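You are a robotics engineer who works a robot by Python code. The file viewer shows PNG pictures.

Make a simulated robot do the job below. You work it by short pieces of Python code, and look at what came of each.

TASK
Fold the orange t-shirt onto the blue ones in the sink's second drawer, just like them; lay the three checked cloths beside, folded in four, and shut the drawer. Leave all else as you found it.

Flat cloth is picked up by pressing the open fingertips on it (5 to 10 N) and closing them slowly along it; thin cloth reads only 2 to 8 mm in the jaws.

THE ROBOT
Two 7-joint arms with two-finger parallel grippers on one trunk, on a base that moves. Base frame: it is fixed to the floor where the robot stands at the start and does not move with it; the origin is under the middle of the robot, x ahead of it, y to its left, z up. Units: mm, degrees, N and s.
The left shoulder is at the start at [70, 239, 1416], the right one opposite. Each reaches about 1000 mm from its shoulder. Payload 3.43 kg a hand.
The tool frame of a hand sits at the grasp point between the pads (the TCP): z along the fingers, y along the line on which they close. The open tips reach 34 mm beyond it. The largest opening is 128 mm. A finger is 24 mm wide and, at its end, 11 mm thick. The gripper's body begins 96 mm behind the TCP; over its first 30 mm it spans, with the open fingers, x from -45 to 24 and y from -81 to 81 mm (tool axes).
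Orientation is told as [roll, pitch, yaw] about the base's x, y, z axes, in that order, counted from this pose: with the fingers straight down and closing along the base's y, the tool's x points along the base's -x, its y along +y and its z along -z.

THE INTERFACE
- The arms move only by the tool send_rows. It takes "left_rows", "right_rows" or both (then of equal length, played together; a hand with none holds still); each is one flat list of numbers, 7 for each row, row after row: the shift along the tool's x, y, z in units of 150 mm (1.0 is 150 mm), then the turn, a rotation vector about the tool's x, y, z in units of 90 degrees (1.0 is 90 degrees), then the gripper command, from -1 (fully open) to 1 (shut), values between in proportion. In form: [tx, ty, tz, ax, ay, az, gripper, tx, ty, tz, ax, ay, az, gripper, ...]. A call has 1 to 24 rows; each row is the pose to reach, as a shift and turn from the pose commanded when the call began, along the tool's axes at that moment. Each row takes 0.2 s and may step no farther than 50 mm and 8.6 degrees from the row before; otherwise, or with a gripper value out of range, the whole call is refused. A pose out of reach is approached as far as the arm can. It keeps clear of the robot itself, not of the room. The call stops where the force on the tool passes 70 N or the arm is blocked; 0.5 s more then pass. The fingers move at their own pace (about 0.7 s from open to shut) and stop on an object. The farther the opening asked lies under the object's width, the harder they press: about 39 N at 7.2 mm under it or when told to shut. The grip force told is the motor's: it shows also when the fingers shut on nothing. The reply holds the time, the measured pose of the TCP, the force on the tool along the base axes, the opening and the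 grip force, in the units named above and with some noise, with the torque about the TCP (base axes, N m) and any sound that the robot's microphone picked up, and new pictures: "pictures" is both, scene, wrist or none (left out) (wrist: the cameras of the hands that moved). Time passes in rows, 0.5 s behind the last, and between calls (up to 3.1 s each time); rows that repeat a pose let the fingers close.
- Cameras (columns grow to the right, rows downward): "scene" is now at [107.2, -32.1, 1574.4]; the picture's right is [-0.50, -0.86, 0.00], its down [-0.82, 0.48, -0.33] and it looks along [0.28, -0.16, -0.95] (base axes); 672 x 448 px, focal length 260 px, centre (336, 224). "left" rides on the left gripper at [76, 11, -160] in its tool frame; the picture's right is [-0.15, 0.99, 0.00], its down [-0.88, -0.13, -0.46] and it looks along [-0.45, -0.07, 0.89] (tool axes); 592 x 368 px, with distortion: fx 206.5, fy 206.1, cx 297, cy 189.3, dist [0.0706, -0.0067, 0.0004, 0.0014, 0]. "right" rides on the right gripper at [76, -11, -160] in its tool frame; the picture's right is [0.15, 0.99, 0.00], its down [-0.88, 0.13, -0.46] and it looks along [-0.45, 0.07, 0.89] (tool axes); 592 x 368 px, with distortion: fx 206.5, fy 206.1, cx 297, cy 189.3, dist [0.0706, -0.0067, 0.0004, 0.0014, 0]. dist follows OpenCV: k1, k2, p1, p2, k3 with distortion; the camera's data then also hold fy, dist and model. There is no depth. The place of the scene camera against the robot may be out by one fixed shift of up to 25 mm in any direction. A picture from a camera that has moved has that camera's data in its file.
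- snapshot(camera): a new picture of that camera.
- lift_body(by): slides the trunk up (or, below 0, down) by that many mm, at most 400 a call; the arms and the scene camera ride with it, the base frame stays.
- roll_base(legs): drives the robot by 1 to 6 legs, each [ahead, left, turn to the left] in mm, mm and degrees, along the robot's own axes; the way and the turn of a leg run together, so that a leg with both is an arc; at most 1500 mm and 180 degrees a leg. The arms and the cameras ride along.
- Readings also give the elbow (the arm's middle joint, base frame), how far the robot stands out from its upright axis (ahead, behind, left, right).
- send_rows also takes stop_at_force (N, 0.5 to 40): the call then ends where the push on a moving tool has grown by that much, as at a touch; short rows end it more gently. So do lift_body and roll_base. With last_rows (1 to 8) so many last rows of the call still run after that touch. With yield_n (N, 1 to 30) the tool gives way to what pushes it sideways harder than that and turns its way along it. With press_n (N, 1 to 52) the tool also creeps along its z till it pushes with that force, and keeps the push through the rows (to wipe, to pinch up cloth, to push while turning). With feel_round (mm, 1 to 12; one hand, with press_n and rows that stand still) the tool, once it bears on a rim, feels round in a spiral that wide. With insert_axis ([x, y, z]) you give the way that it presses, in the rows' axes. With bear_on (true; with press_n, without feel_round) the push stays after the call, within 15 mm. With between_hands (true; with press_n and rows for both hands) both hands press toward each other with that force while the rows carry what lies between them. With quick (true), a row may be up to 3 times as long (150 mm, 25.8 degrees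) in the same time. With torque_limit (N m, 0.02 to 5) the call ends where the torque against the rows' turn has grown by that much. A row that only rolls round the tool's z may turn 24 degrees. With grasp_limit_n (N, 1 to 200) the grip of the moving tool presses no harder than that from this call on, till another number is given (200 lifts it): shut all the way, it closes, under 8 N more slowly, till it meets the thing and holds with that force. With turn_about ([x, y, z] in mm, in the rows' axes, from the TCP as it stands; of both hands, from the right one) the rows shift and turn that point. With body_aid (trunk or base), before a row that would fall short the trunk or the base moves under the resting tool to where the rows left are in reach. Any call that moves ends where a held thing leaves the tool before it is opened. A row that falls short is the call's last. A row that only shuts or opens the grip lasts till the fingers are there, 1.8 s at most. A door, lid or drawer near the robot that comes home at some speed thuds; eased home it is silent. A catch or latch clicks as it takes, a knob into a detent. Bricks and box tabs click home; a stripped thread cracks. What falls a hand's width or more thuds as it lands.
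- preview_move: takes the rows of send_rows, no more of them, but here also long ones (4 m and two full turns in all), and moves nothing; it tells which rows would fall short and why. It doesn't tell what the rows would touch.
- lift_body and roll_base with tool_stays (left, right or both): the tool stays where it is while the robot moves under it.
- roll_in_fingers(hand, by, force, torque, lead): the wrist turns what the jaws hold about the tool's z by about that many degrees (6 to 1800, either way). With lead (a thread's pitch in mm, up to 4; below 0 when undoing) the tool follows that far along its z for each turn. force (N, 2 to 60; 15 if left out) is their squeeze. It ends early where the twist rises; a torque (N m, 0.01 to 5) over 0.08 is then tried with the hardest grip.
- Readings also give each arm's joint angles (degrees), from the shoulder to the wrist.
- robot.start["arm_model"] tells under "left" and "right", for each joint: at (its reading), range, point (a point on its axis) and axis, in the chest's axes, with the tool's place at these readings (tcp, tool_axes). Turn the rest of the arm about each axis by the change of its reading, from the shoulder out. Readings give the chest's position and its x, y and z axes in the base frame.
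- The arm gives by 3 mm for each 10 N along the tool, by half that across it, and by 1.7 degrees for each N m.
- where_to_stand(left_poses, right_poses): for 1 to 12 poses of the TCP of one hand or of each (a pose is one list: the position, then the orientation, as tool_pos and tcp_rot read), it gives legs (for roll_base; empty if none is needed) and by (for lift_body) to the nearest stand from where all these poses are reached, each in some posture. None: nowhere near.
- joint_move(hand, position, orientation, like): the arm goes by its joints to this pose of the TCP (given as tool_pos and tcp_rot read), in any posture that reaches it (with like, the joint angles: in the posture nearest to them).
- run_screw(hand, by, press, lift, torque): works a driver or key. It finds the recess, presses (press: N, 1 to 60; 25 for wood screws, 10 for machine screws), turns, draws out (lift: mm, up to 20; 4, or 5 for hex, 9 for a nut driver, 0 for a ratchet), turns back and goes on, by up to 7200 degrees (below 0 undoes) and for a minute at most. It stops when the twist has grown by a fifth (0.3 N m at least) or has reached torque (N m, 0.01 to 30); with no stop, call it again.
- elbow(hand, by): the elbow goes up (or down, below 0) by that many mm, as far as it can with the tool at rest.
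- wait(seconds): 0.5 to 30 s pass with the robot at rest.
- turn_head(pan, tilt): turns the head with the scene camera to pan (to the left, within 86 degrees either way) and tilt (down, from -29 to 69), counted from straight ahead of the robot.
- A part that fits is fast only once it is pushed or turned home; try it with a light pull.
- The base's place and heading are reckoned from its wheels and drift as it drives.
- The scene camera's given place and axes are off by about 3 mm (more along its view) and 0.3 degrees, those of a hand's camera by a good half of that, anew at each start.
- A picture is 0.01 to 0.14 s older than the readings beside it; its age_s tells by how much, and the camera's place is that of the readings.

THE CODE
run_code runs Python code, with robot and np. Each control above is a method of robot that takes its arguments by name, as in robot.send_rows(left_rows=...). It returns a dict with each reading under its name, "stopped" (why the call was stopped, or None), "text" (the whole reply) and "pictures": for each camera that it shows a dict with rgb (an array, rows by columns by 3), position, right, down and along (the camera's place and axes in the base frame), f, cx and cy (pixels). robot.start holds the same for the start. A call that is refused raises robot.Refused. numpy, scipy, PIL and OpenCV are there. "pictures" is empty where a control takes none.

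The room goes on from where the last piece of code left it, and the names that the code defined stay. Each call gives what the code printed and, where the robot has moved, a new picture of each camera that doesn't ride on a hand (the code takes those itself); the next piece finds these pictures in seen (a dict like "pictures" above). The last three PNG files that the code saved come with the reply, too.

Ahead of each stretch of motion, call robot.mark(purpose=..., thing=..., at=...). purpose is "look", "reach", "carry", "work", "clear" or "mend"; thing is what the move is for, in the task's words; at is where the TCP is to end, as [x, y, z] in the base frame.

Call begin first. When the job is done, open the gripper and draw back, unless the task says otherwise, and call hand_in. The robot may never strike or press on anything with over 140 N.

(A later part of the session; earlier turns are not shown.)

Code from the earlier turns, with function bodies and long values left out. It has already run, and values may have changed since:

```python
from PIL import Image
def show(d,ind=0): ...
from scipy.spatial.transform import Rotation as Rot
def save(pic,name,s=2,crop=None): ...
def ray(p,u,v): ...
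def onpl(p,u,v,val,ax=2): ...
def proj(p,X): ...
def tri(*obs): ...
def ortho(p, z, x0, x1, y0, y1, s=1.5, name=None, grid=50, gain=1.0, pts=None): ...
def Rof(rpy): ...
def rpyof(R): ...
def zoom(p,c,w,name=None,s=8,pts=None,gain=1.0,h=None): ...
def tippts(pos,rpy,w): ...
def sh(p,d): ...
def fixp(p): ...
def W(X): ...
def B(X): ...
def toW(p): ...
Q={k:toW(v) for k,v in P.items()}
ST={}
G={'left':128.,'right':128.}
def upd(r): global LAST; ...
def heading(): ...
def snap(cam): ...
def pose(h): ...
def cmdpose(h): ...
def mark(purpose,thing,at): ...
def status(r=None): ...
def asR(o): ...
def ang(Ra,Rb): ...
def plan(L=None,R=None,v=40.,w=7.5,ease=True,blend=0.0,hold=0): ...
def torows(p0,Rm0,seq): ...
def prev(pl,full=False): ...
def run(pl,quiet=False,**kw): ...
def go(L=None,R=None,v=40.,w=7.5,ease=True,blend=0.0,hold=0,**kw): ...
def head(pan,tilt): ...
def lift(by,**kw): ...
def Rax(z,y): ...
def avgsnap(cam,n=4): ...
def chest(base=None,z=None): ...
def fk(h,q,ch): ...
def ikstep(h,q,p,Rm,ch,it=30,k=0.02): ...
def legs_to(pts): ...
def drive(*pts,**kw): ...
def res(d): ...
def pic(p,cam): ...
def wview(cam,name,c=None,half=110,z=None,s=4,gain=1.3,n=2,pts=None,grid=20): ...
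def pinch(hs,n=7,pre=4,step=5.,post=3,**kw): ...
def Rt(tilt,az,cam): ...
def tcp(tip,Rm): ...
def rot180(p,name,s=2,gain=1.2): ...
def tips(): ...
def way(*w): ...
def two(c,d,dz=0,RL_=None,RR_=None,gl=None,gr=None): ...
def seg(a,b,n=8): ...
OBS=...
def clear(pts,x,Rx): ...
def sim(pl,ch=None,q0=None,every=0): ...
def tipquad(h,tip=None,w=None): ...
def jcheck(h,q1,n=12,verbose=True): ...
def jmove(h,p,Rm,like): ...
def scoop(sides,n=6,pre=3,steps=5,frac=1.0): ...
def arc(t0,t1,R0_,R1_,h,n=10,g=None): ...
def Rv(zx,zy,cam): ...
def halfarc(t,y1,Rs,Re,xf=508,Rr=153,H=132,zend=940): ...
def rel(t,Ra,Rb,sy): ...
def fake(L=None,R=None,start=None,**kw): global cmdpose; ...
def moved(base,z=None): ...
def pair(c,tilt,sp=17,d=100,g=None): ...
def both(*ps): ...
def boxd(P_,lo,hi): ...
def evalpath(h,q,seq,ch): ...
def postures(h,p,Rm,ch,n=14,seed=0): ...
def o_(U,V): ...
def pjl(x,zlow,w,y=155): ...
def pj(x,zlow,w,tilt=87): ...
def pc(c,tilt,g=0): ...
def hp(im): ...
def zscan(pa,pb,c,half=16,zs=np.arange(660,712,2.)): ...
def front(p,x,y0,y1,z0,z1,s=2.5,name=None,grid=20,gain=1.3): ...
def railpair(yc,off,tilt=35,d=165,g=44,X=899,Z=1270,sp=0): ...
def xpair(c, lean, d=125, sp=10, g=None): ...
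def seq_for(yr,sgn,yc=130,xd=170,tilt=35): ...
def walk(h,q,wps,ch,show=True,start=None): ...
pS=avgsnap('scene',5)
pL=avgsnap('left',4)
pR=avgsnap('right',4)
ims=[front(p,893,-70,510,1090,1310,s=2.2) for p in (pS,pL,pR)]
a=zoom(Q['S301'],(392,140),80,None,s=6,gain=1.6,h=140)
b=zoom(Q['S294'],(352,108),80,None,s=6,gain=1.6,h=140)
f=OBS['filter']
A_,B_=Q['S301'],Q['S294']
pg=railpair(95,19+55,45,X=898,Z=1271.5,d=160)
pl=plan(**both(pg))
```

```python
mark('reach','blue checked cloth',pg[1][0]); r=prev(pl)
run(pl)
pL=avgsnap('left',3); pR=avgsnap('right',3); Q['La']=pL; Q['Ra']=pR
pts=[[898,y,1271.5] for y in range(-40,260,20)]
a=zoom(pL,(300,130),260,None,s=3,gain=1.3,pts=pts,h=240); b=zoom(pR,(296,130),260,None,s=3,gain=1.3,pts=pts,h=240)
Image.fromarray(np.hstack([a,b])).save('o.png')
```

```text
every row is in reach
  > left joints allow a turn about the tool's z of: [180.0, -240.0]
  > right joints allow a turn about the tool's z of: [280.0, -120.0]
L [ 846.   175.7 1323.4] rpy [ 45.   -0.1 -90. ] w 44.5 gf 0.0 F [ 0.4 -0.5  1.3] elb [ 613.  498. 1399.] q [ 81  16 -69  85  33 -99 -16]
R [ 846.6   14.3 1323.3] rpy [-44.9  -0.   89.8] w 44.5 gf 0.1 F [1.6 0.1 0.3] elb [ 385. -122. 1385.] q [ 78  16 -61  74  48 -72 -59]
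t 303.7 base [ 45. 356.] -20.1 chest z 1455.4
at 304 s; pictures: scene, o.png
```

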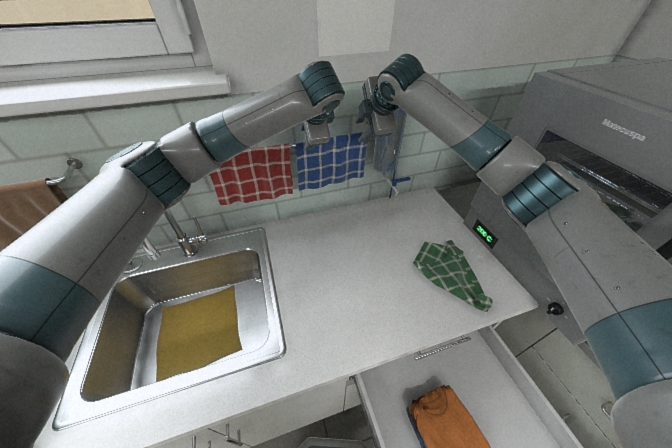

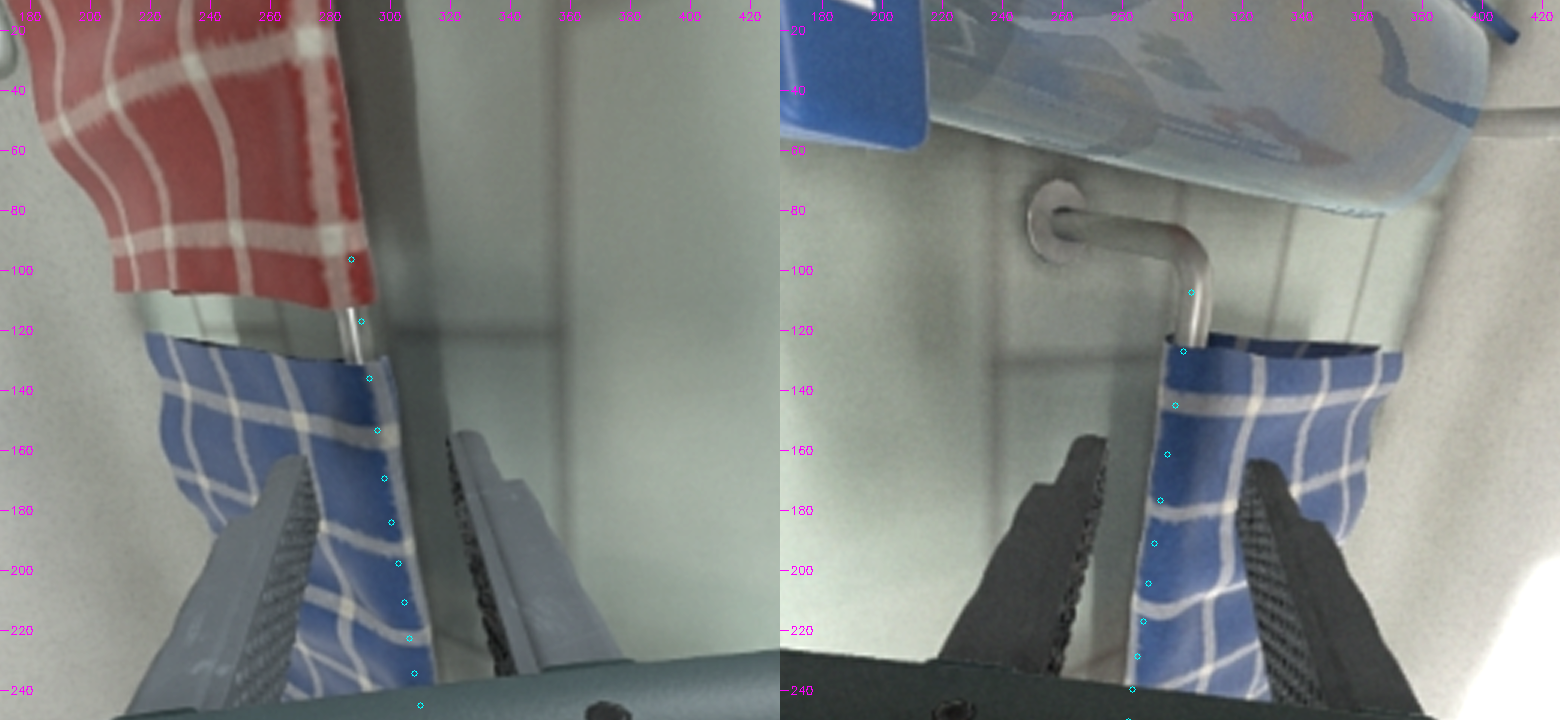

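```python
for h,p in(('left',pL),('right',pR)):
    x,Rm=pose(h); print(h,proj(p,np.array([x+Rm@[12,s*22.25,34] for s in(-1,1)])).round(1))
print(tri((pL,287.8,121),(Q['L301'],522.5,74)))
print(tri((pR,303.5,118),(Q['R301'],75.5,76)))
```

```text
left [[272.  161.3]
 [317.3 154.8]]
right [[274.7 154.6]
 [319.7 161. ]]
(array([ 891.9,  217.2, 1273.3]), [array([-0. ,  0.3]), array([ 0.1, -0.3])])
(array([ 897.9,  -28.4, 1269.2]), [array([-0.4,  1.1]), array([-0., -1.])])
at 304 s; pictures: none, as the robot has not moved
```

```python
nrm=np.array([1,0,1])/2**.5; tz=np.array([1,0,-1])/2**.5
g=railpair(95,18,45,X=898,Z=1271.5,d=160,g=34)
gL=(g[0][0]-4.2*nrm-3*tz,g[0][1],34); gR=(g[1][0]-2*nrm,g[1][1],34)
mark('reach','blue checked cloth',gR[0])
go(L=[gL],R=[gR],v=22)
pl={h:[(p_[0],p_[1],w) for w in (22,10,0,0,0)] for h,p_ in(('left',gL),('right',gR))}
r=run(pl,grasp_limit_n=10,yield_n=3)
pL=avgsnap('left',2); pR=avgsnap('right',2)
a=zoom(pL,(300,160),160,None,s=4.5,gain=1.3); b=zoom(pR,(296,160),160,None,s=4.5,gain=1.3)
Image.fromarray(np.hstack([a,b])).save('o.png')
```

```text
> left joints allow a turn about the tool's z of: [180.0, -240.0]
  > right joints allow a turn about the tool's z of: [280.0, -120.0]
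L [ 880.5  174.9 1283.8] rpy [ 45.    0.  -90.1] w 35.4 gf 0.0 F [ 0.5 -0.7  1. ] elb [ 610.  494. 1382.] q [ 78  15 -70  78  31 -92 -18]
R [ 884.1   15.5 1282.8] rpy [-45.2   0.   90.3] w 35.7 gf 0.1 F [1.  0.3 1.1] elb [ 399.  -93. 1373.] q [ 77  12 -62  63  47 -64 -64]
t 304.9 base [ 45. 356.] -20.1 chest z 1455.4
  > left joints allow a turn about the tool's z of: [180.0, -240.0]
  > right joints allow a turn about the tool's z of: [280.0, -120.0]
L [ 881.9  175.4 1284.3] rpy [ 45.2  -0.3 -89.9] w 14.3 gf 7.7 F [ 2.5 -1.5  3.5] elb [ 610.  494. 1382.] q [ 78  15 -70  78  31 -92 -18]
R [ 884.8   15.6 1283.9] rpy [-45.3   0.1  90.1] w 14.3 gf 8.1 F [ 3.4 -0.5  3.7] elb [ 400.  -92. 1374.] q [ 77  12 -62  63  47 -64 -64]
t 307.6 base [ 45. 356.] -20.1 chest z 1455.4
at 308 s; pictures: scene, o.png
```

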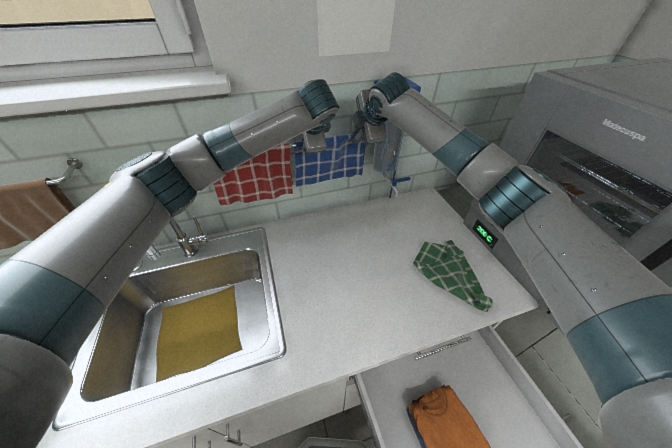

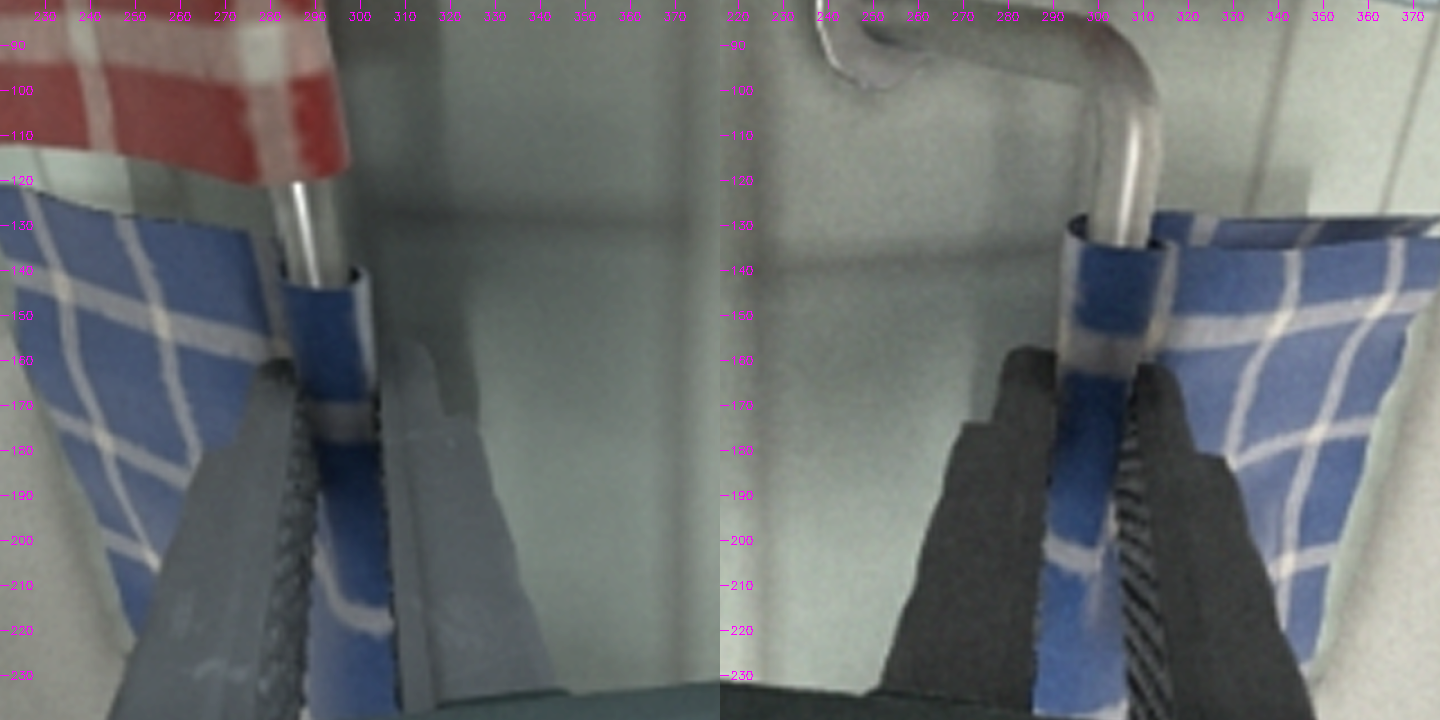

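```python
mark('carry','blue checked cloth',pose('right')[0]-45*tz)
w={h:[(pose(h)[0]-26*tz,pose(h)[1],0),(pose(h)[0]-45*tz,pose(h)[1],0)] for h in('left','right')}
r=go(L=w['left'],R=w['right'],v=[2.6,8],ease=False)
pL=avgsnap('left',2); pR=avgsnap('right',2)
a=zoom(pL,(300,160),160,None,s=4.5,gain=1.3); b=zoom(pR,(296,160),160,None,s=4.5,gain=1.3)
Image.fromarray(np.hstack([a,b])).save('o.png')
```

```text
> left joints allow a turn about the tool's z of: [180.0, -240.0]
  > right joints allow a turn about the tool's z of: [280.0, -120.0]
L [ 849.9  174.8 1316.4] rpy [ 44.9  -0.1 -90. ] w 2.7 gf 12.5 F [ 0.5 -0.3  0.8] elb [ 612.  497. 1394.] q [ 80  16 -68  84  32 -98 -16]
R [ 853.    15.1 1316.2] rpy [-44.8   0.   90. ] w 2.4 gf 12.6 F [1.8 0.1 0.3] elb [ 387. -117. 1382.] q [ 78  15 -61  72  47 -71 -60]
t 311.5 base [ 45. 356.] -20.1 chest z 1455.4
at 312 s; pictures: scene, o.png
```

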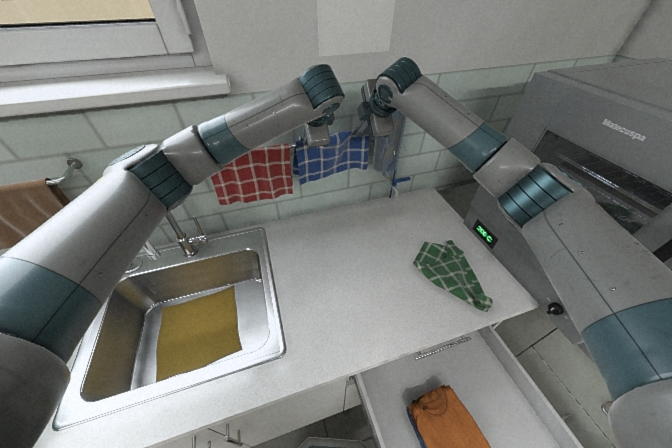

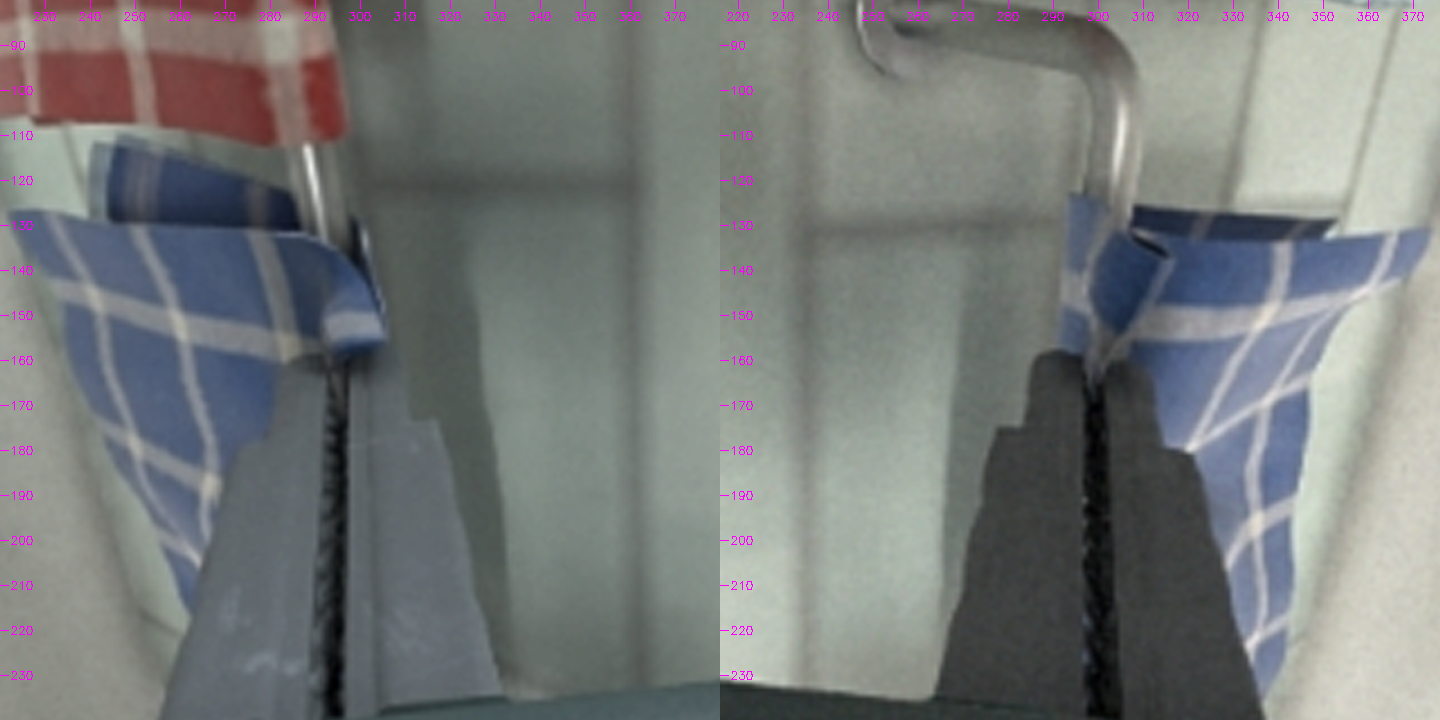

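```python
def Rz(a): return Rot.from_euler('z',a,degrees=True).as_matrix()
def rotp(P,c,a):
    c=np.array(c,float); return [(c+Rz(a)@(p-c),Rz(a)@Rm,g) for p,Rm,g in P]
qn={h:np.array(ST[h+'_joint angles']) for h in('left','right')}; ch=chest()
def trial(xc,yc,a,sgn,show=False,lean=15):
    c=(xc,yc,0)
    P=[pair((770,100,1330),45,0,160),pair((700,(100+yc)/2,1230),40,0,160)]+[rotp(p,c,a) for p in [pair((xc+70,yc,1075),22,0,160),pair((xc-75,yc,922),28,0,160),pair((xc-100,yc,985),20,0,160),
       xpair((xc,yc-sgn*105,975),0),xpair((xc,yc-sgn*105,913),0),xpair((xc,yc,1000),-sgn*6),xpair((xc,yc+sgn*100,925),-sgn*lean),xpair((xc,yc+sgn*130,985),-sgn*8)]]
    o=[]
    for i,h in enumerate(('left','right')):
        q,E,JM=walk(h,qn[h],[p[i] for p in P[:5]],ch,show); q,E2,JM2=walk(h,q,[p[i] for p in P[5:]],ch,show); o+=[round(E),round(JM),round(E2),round(JM2)]
    return o
for xc,yc,a,sgn in [(590,165,0,1),(640,165,0,1),(620,150,20,1),(620,190,0,-1),(600,170,20,-1),(660,130,20,1)]:
    print(xc,yc,a,sgn,trial(xc,yc,a,sgn))
```

```text
590 165 0 1 [0, 2, 0, 4, 0, 20, 0, 2]
640 165 0 1 [0, 2, 33, 2, 0, 28, 0, 3]
620 150 20 1 [0, 2, 333, 2, 0, 29, 0, 5]
620 190 0 -1 [0, 2, 32, 2, 0, 25, 1, 5]
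600 170 20 -1 [0, 2, 38, 2, 0, 29, 0, 7]
660 130 20 1 [0, 2, 348, 2, 0, 30, 0, 8]
at 312 s; pictures: none, as the robot has not moved
```

```python
trial(600,165,0,1,True)
```

```text
l [ 746.  180. 1354.] e 0 jm 3 sw 541 elb [ 619.  498. 1413.] [  83   16  -70  101   38 -112   -5] {}
   l [ 678.  212. 1256.] e 0 jm 2 sw 478 elb [ 615.  532. 1369.] [  77   21  -77  114   41 -113    8] {}
   l [ 657.  245. 1107.] e 0 jm 3 sw 503 elb [ 574.  575. 1253.] [  58   24  -69  109   41 -106    0] {}
   l [509. 245. 952.] e 0 jm 9 sw 474 elb [ 494.  569. 1147.] [  42   20  -86  115   16 -105   15] {}
   l [ 488.  245. 1017.] e 0 jm 2 sw 435 elb [ 515.  558. 1168.] [  46   19  -80  122   31 -113   17] {}
   l [ 668.   60. 1008.] e 0 jm 5 sw 746 elb [ 535.  344. 1299.] [  67   -7  -75   38   71  -87 -117] {}
   l [668.  60. 946.] e 0 jm 9 sw 766 elb [ 497.  299. 1290.] [  65  -14  -75   18   70  -79 -128] {}
   l [ 668.  168. 1033.] e 0 jm 20 sw 658 elb [ 579.  505. 1270.] [  63   15  -71   73   73  -89 -108] {}
   l [668. 274. 957.] e 0 jm 29 sw 623 elb [ 550.  629. 1224.] [  52   30  -68   82   73  -76 -117] {}
   l [ 668.  300. 1018.] e 0 jm 28 sw 598 elb [ 568.  639. 1259.] [  57   33  -69   88   75  -87 -111] {}
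   r [ 746.   20. 1354.] e 0 jm 32 sw 558 elb [ 345. -177. 1377.] [ 76  25 -59  97  49 -83 -49] {}
   r [ 678.   52. 1256.] e 0 jm 29 sw 498 elb [ 317. -186. 1321.] [ 68  28 -62 110  44 -86 -41] {}
   r [ 657.   85. 1107.] e 0 jm 28 sw 553 elb [ 327. -144. 1269.] [ 61  22 -69  98  48 -87 -43] {}
   r [509.  85. 952.] e 0 jm 29 sw 471 elb [ 189. -180. 1176.] [ 40  34 -77 115  23 -76 -31] {}
   r [ 488.   85. 1017.] e 0 jm 22 sw 435 elb [ 216. -192. 1207.] [ 47  34 -74 122  37 -88 -31] {}
   r [ 532.   60. 1008.] e 0 jm 12 sw 509 elb [ 220. -117. 1140.] [  36   23  -49  108   38 -103   35] {}
   r [532.  60. 946.] e 0 jm 15 sw 538 elb [ 200. -103. 1121.] [ 32  22 -50 102  33 -96  32] {}
   r [ 532.  168. 1033.] e 0 jm 2 sw 505 elb [ 285.  -47. 1144.] [  41   11  -60  109   32 -113   48] {}
   r [532. 274. 957.] e 0 jm 2 sw 581 elb [ 299.   61. 1123.] [  37   -3  -72   92   18 -111   51] {}
   r [ 532.  300. 1018.] e 0 jm 2 sw 552 elb [ 329.   52. 1150.] [  43   -3  -71   99   29 -113   58] {}
at 312 s; pictures: none, as the robot has not moved
```

```python
def lp(c,tilt,spl=10,spr=0,d=160,g=0):
    return [pair(c,tilt,spl,d,g)[0],pair(c,tilt,spr,d,g)[1]]
pl=plan(**both(lp((800,97,1335),47,3),lp((715,120,1290),45,8),lp((690,170,1190),33,10),lp((695,195,1100),24,10)),v=34,blend=1.2)
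sim(pl); r=prev(pl)
if 'every row is in reach' in r['text']:
    mark('carry','blue checked cloth',pl['right'][-1][0]); run(pl,grasp_limit_n=200)
    pL=avgsnap('left',2); pR=avgsnap('right',2); pS=avgsnap('scene',2)
    a=zoom(pL,(280,150),240,None,s=3,gain=1.3); b=zoom(pR,(316,150),240,None,s=3,gain=1.3)
    Image.fromarray(np.hstack([a,b])).save('o.png'); zoom(pS,proj(pS,[695,195,1020]),130,'z',s=6,gain=1.3,h=110)
```

```text
l 12 [ 681.  281. 1131.] err 0 0 elb [ 562.  646. 1250.] sw 470 [ 55  33 -61 116  42 -97  -7]
  max err 0 clear {'tap': 80}
r 12 [ 681.  115. 1131.] err 0 0 elb [ 352. -120. 1280.] sw 564 [ 64  18 -69  96  47 -88 -42]
  max err 0 clear {'ovenhandle': 106}
  arm-arm axis dist 161
every row is in reach
  > left joints allow a turn about the tool's z of: [210.0, -210.0]
  > right joints allow a turn about the tool's z of: [210.0, -150.0]
L [ 681.4  280.7 1130.5] rpy [ 24.3  -8.8 -93.9] w 2.4 gf 38.8 F [-0.2 -0.4  0.5] elb [ 586.  660. 1323.] q [ 67  37 -78 116  48 -88   3]
R [ 680.7  116.1 1130.6] rpy [-24.    0.   89.8] w 2.4 gf 39.5 F [0.3 0.  0.7] elb [ 348. -119. 1279.] q [ 63  18 -69  96  47 -89 -41]
t 315.5 base [ 45. 356.] -20.1 chest z 1455.5
at 317 s; pictures: scene, o.png, z.png
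```

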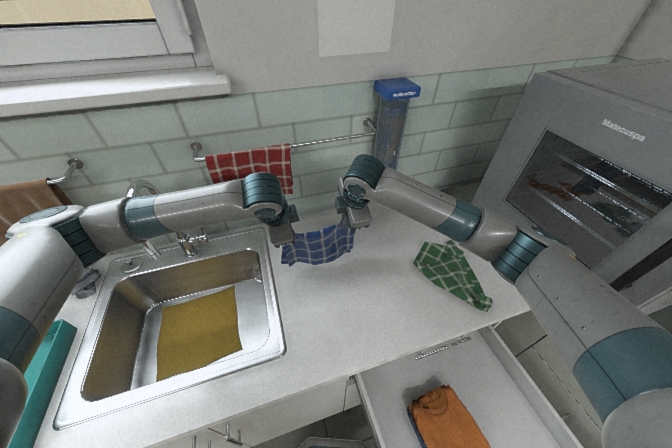

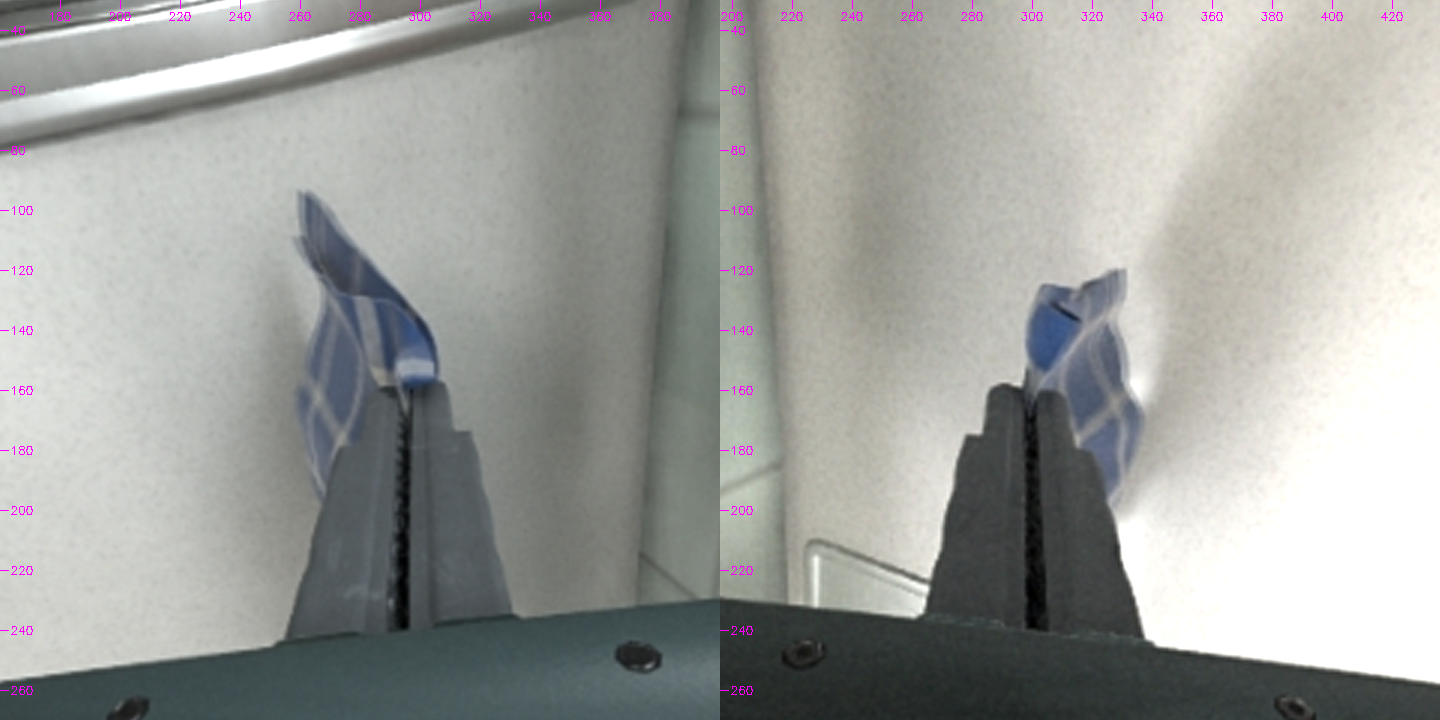

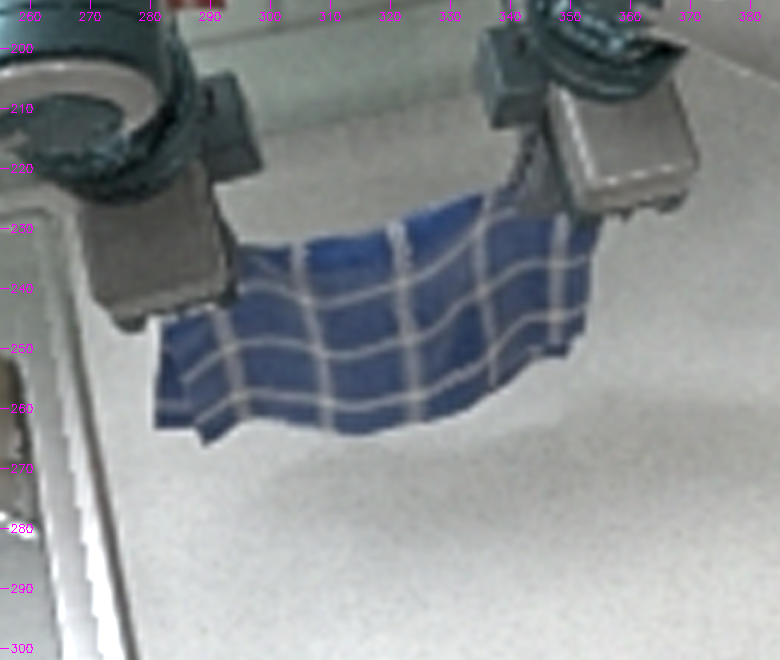

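```python
def mid45(c,d=142,g=24,sp=9):
    return rotp(pair(c,4,sp,d,g),c,-45)
def laydown(x0,yc,d=163):
    return plan(**both(lp((x0-14,yc,1068),24,10,0,d),lp((x0-85,yc,985),27,8,0,d),lp((x0-160,yc,933),30,6,0,d),lp((x0-188,yc,921),30,5,0,d)),v=24,blend=1.2)
pl=laydown(695,195); sim(pl); r=prev(pl)
if 'every row is in reach' in r['text']:
    mark('carry','blue checked cloth',pl['right'][-1][0]); run(pl)
    pL=avgsnap('left',2); pR=avgsnap('right',2); pS=avgsnap('scene',2)
    Image.fromarray(np.hstack([ortho(p,915,450,720,40,350,s=1.6,grid=50,gain=1.3) for p in(pS,pL,pR)])).save('o.png')
```

```text
l 12 [490. 279. 950.] err 0 0 elb [ 514.  607. 1173.] sw 434 [  46   26  -96  122   13 -100   24]
  max err 0 clear {'tap': 93, 'counter': 68}
r 12 [490. 114. 950.] err 0 0 elb [ 184. -168. 1164.] sw 455 [ 38  33 -79 118  17 -78 -28]
  max err 1 clear {'counter': 68}
  arm-arm axis dist 176
every row is in reach
  > left joints allow a turn about the tool's z of: [240.0, -220.0]
  > right joints allow a turn about the tool's z of: [200.0, -210.0]
L [490.5 279.3 950.4] rpy [ 30.2  -4.7 -92.6] w 2.4 gf 39.1 F [ 0.9 -0.6  1.8] elb [ 507.  611. 1170.] q [  45   26  -95  123   12 -100   23]
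R [490.3 113.1 950.8] rpy [-29.9   0.1  90. ] w 2.4 gf 39.4 F [1.4 0.2 0.8] elb [ 181. -167. 1162.] q [ 38  33 -79 118  17 -78 -28]
t 320.1 base [ 45. 356.] -20.1 chest z 1455.8
at 320 s; pictures: scene, o.png
```

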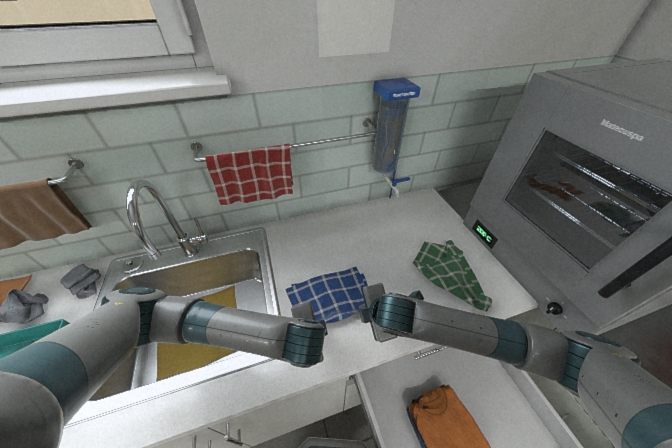

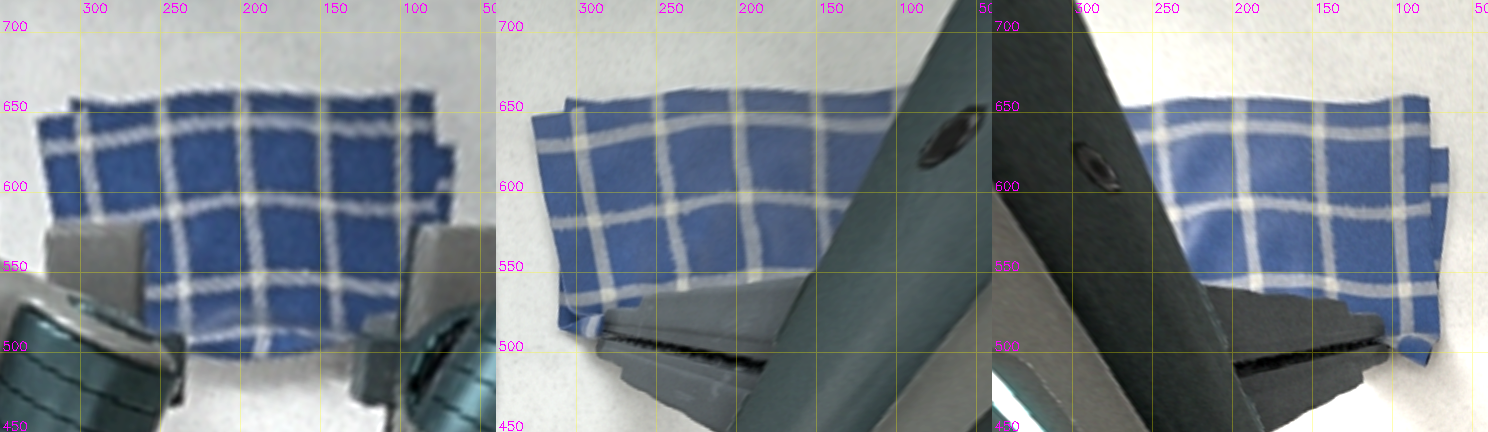

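```python
RL0=Rv(0,-4,90); RR0=Rv(0,0,270)
a=lp((497,195,923),27,5,0,163,20); b=lp((490,195,950),20,5,0,163,27)
c=[(tcp((570,300,985),Rv(10,-4,90)),Rv(10,-4,90),27),(tcp((570,100,985),Rv(10,0,270)),Rv(10,0,270),27)]
d=[(tcp((640,320,965),RL0),RL0,27),(tcp((650,93,965),RR0),RR0,27)]
pl=plan(**both(a,b,c,d),v=[6,22,34,34],blend=0.7); sim(pl); r=prev(pl)
if 'every row is in reach' in r['text']:
    mark('reach','blue checked cloth',d[1][0]); run(pl)
    pL=avgsnap('left',3); pR=avgsnap('right',3); pS=avgsnap('scene',3)
    Image.fromarray(np.hstack([ortho(p,915,460,700,40,350,s=1.7,grid=50,gain=1.3) for p in(pS,pL,pR)])).save('o.png')
    Image.fromarray(np.hstack([ortho(pL,913,580,700,250,370,s=5,grid=20,gain=1.4),ortho(pR,913,580,700,30,150,s=5,grid=20,gain=1.2)])).save('z.png')
```

```text
l 9 [640. 322. 999.] err 0 0 elb [ 558.  666. 1258.] sw 545 [ 56  36 -75 100  63 -85  -9]
  max err 0 clear {'tap': 86, 'counter': 71}
r 9 [650.  93. 999.] err 0 0 elb [ 358.  -77. 1251.] sw 660 [ 60  12 -72  72  59 -90 -55]
  max err 0 clear {'counter': 71}
  arm-arm axis dist 176
every row is in reach
  > left joints allow a turn about the tool's z of: [170.0, -210.0]
  > right joints allow a turn about the tool's z of: [260.0, -120.0]
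L [639.5 322.1 998.4] rpy [  0.   -4.1 -90. ] w 27.2 gf 0.0 F [-0.3 -0.  -0.4] elb [ 556.  669. 1261.] q [ 56  37 -76 101  63 -84  -8]
R [650.4  93.3 998.1] rpy [-0.1 -0.2 90. ] w 27.2 gf 0.1 F [-0.7  0.6 -0.4] elb [ 355.  -81. 1250.] q [ 60  13 -72  73  59 -90 -54]
t 323.4 base [ 45. 356.] -20.1 chest z 1455.8
at 323 s; pictures: scene, o.png, z.png
```

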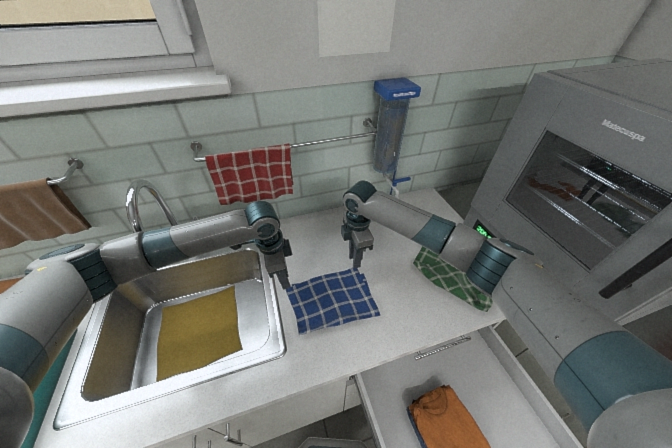

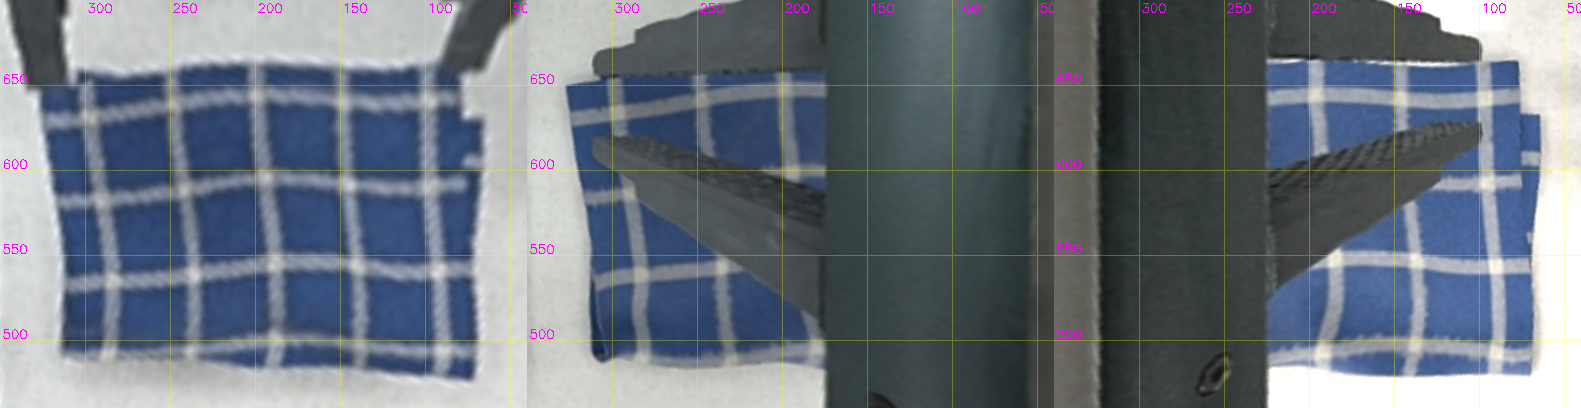

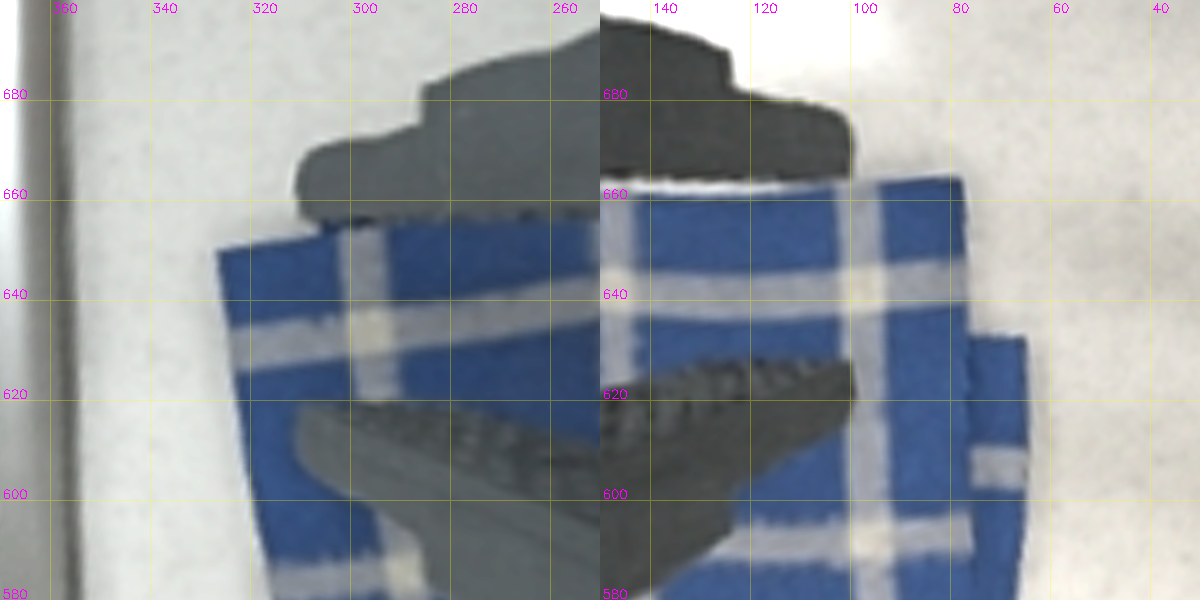

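```python
RL0=Rv(0,0,90)
mark('reach','blue checked cloth',[657.5,90,946])
go(L=way(((643.5,322.5,919),RL0,27)),R=way(((657.5,90,919),RR0,27)),v=22,quiet=True)
r=scoop({'left':-1,'right':1})
pL=avgsnap('left',2); pR=avgsnap('right',2)
Image.fromarray(np.hstack([ortho(pL,915,580,700,250,370,s=5,grid=20,gain=1.5),ortho(pR,915,580,700,30,150,s=5,grid=20,gain=1.3)])).save('z.png')
```

```text
touch {'left': (array([643.8, 322.1, 912.4]), array([-0.5, -0.4,  0.8])), 'right': (array([658.1,  89.2, 913.4]), array([-0.2,  0.8,  0.5]))}
  > left joints allow a turn about the tool's z of: [170.0, -240.0]
  > right joints allow a turn about the tool's z of: [260.0, -120.0]
L [631.4 321.7 945.9] rpy [  0.1  -0.2 -90. ] w 1.7 gf 39.0 F [1.5 0.2 6.7] elb [ 549.  648. 1237.] q [ 53  33 -78  96  59 -84  -9]
R [646.4  90.1 946.5] rpy [-0.1 -0.1 90.1] w 0.0 gf 30.3 F [1.1 0.6 6.2] elb [ 347.  -70. 1229.] q [ 56  12 -73  68  56 -85 -57]
t 327.8 base [ 45. 356.] -20.1 chest z 1455.9
at 328 s; pictures: scene, z.png
```

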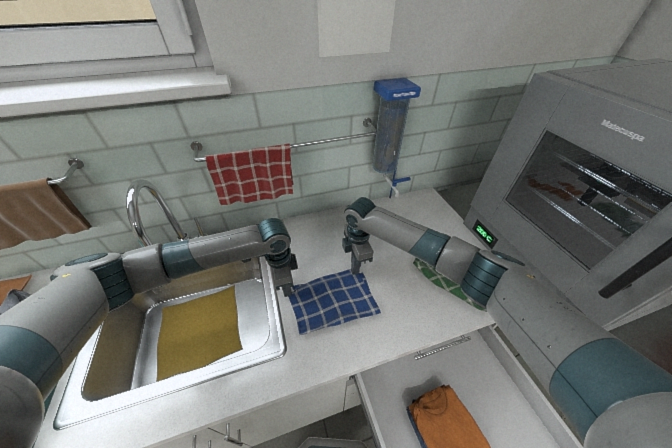

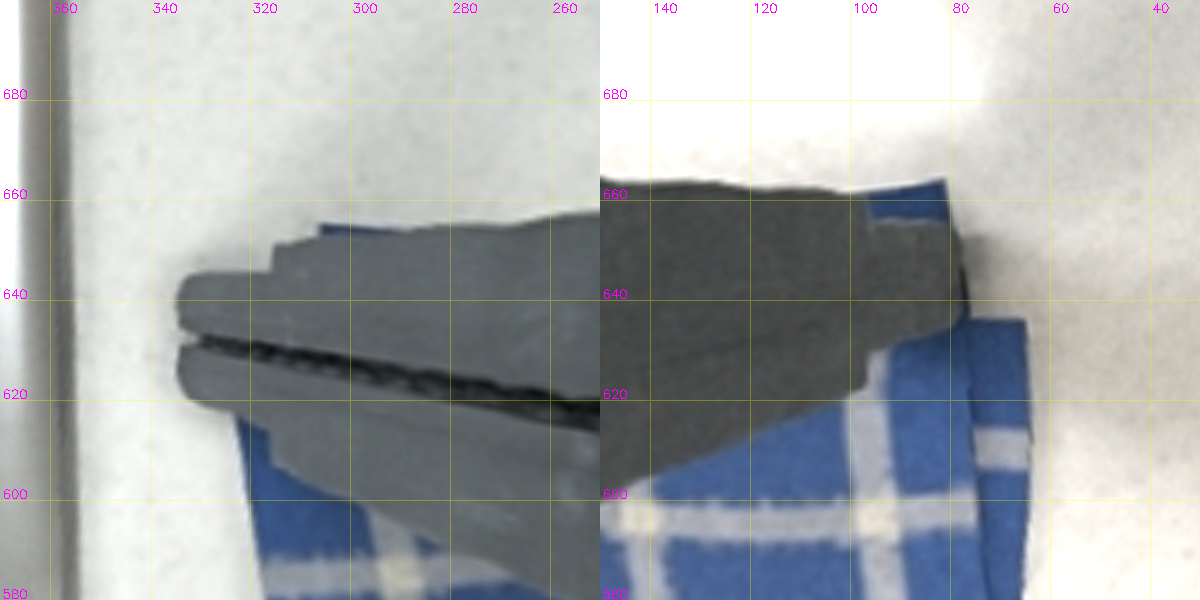

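```python
def scoop2(sides,n=6,pre=4,steps=5,frac=1.0):
    for k in range(3):
        pl={h:[cmdpose(h)+(G[h],)]*(pre if k==0 else 2) for h in sides}
        r=run(pl,press_n=n,quiet=True); F={h:W(ST[h+'_wrist_force'])[2] for h in sides}
        if min(F.values())>0.55*n: break
    print('touch',{h:((pose(h)[0]+34*pose(h)[1][:,2]).round(1),round(F[h],1)) for h in sides})
    pl={}
    for h,sg in sides.items():
        p,Rm=cmdpose(h); w0=G[h]; ws=list(np.linspace(w0,0,steps+1)[1:])+[0,0]
        pl[h]=[(p+sg*frac*Rm[:,1]*(w0-max(w,2))/2,Rm,w) for w in ws]
    return run(pl,press_n=n)
RR1=Rv(-1.5,0,270)
mark('mend','blue checked cloth',[660,90,946])
go(R=way(((648,90,918),RR0,4),((660,90,918),RR1,28),((660,90,915),RR1,28)),v=8,quiet=True)
r=scoop2({'right':1})
pR=avgsnap('right',2); ortho(pR,913,580,700,30,150,s=5,grid=20,gain=1.3,name='z')
```

```text
touch {'right': (array([658.9,  89.2, 911.3]), np.float64(6.7))}
  > right joints allow a turn about the tool's z of: [260.0, -120.0]
L [630.8 321.7 945.9] rpy [  0.   -0.1 -90. ] w 1.7 gf 39.3 F [1.  0.4 6.9] elb [ 549.  648. 1237.] q [ 53  33 -78  96  59 -84  -9]
R [647.4  90.  945.8] rpy [ 1.3  0.  90.2] w 0.0 gf 30.2 F [ 1.1 -0.1  6.3] elb [ 351.  -64. 1230.] q [ 57  11 -73  66  57 -86 -58]
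t 332.0 base [ 45. 356.] -20.1 chest z 1455.8
at 332 s; pictures: scene, z.png
```

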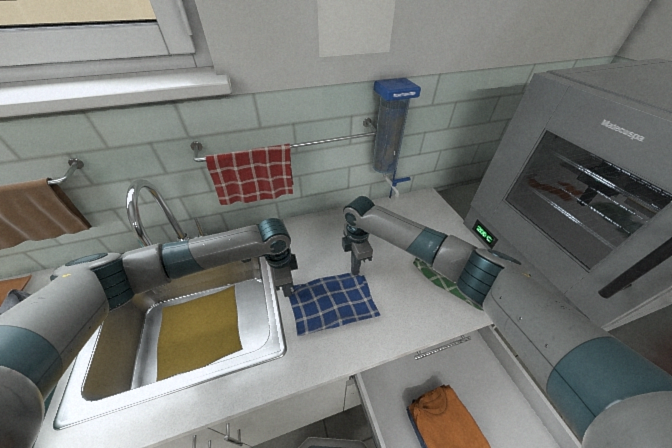

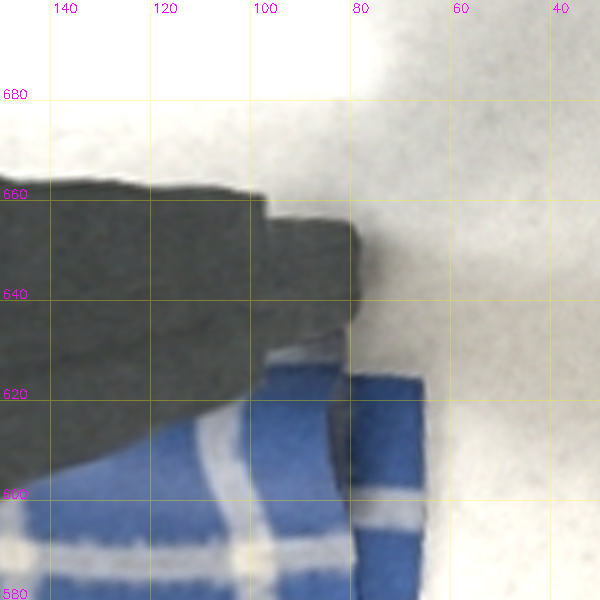

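```python
mark('mend','blue checked cloth',[640,92,975])
go(R=way(((648,90,925),RR0,2),((642,92,945),RR0,34)),v=18,quiet=True)
pR=avgsnap('right',3); pS=avgsnap('scene',3); pL=avgsnap('left',2)
Image.fromarray(np.hstack([ortho(pR,913,540,700,30,190,s=4,grid=20,gain=1.3),ortho(pS,913,540,700,30,190,s=4,grid=20,gain=1.3)])).save('z.png')
zoom(pR,(300,160),150,'o',s=6,gain=1.3)
```

```text
at 333 s; pictures: scene, z.png, o.png
```

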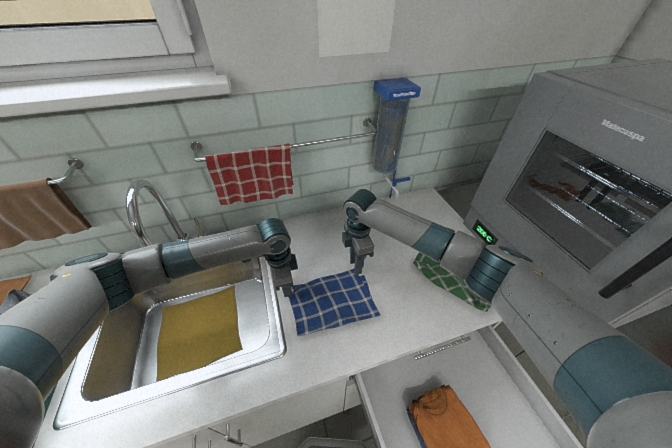

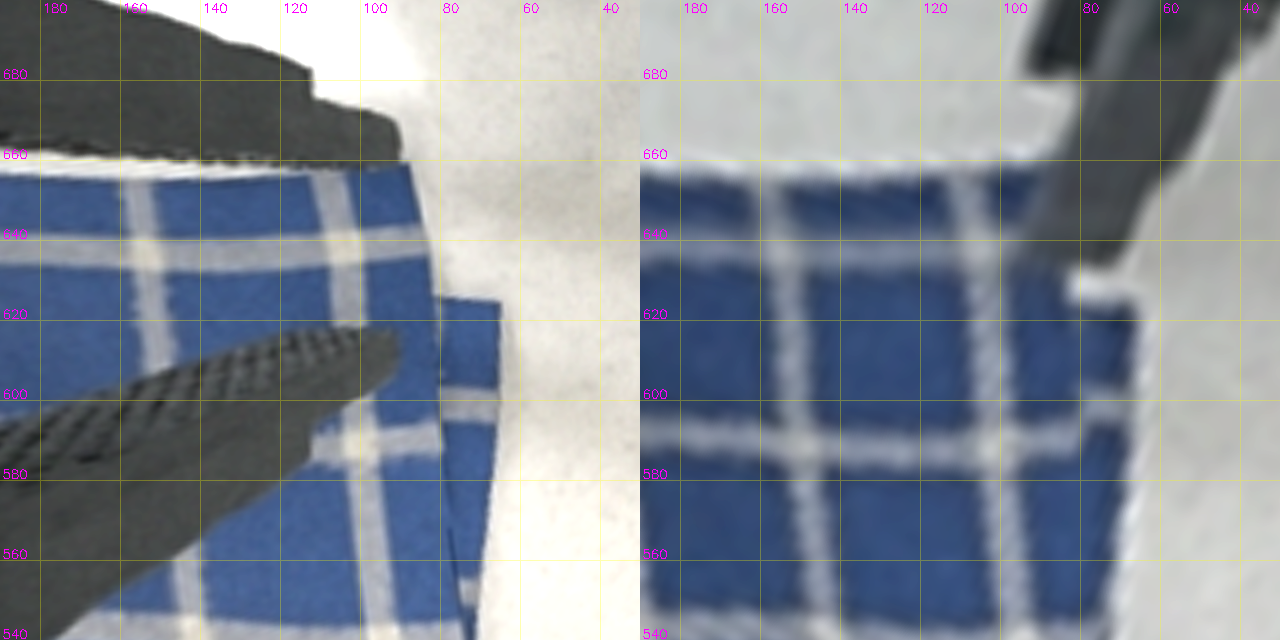

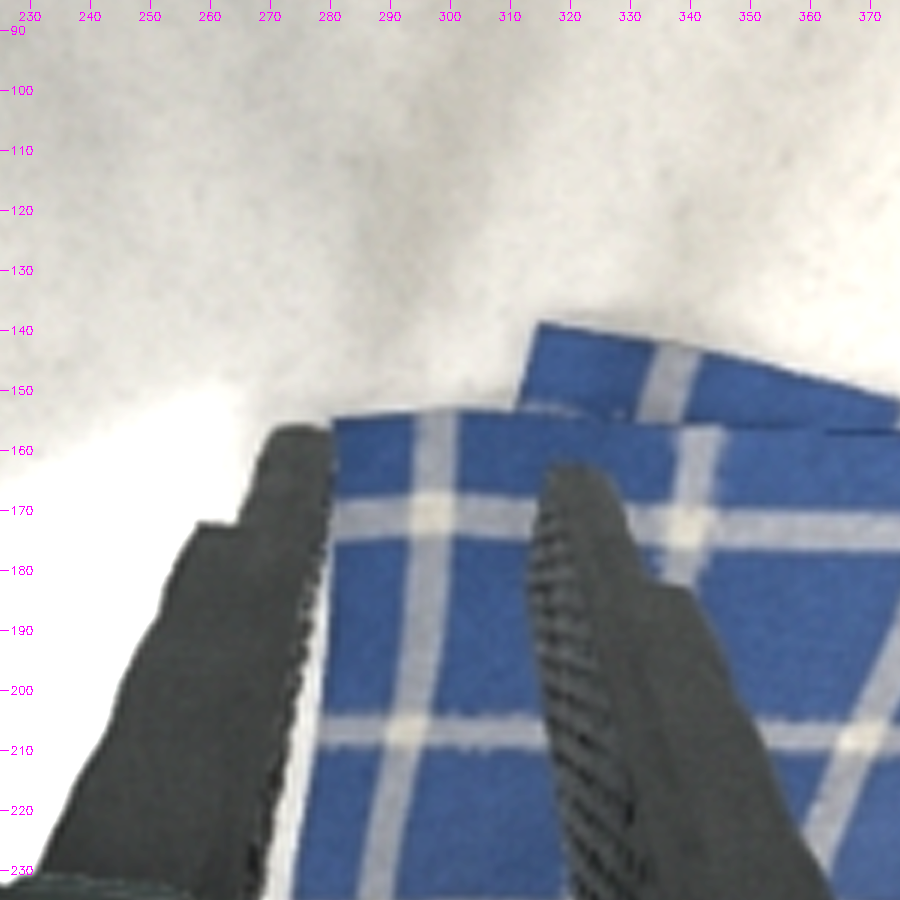

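```python
mark('mend','blue checked cloth',[654,98,946])
go(R=way(((654.5,98,916),RR0,24)),v=16,quiet=True)
r=scoop2({'right':1},n=7)
pR=avgsnap('right',2); zoom(pR,(300,160),150,'o',s=6,gain=1.3)
```

```text
touch {'right': (array([654.8,  98.1, 911.9]), np.float64(10.0))}
  > right joints allow a turn about the tool's z of: [260.0, -120.0]
L [630.6 321.8 945.9] rpy [  0.   -0.1 -90.1] w 1.7 gf 39.5 F [0.6 0.2 6.6] elb [ 549.  648. 1237.] q [ 53  33 -78  96  59 -84  -9]
R [645.   98.  945.8] rpy [-0.1 -0.2 90.2] w 1.4 gf 0.2 F [1.6 0.3 7.5] elb [ 347.  -65. 1225.] q [ 56  11 -73  69  56 -86 -57]
t 337.3 base [ 45. 356.] -20.1 chest z 1455.9
at 337 s; pictures: scene, o.png
```

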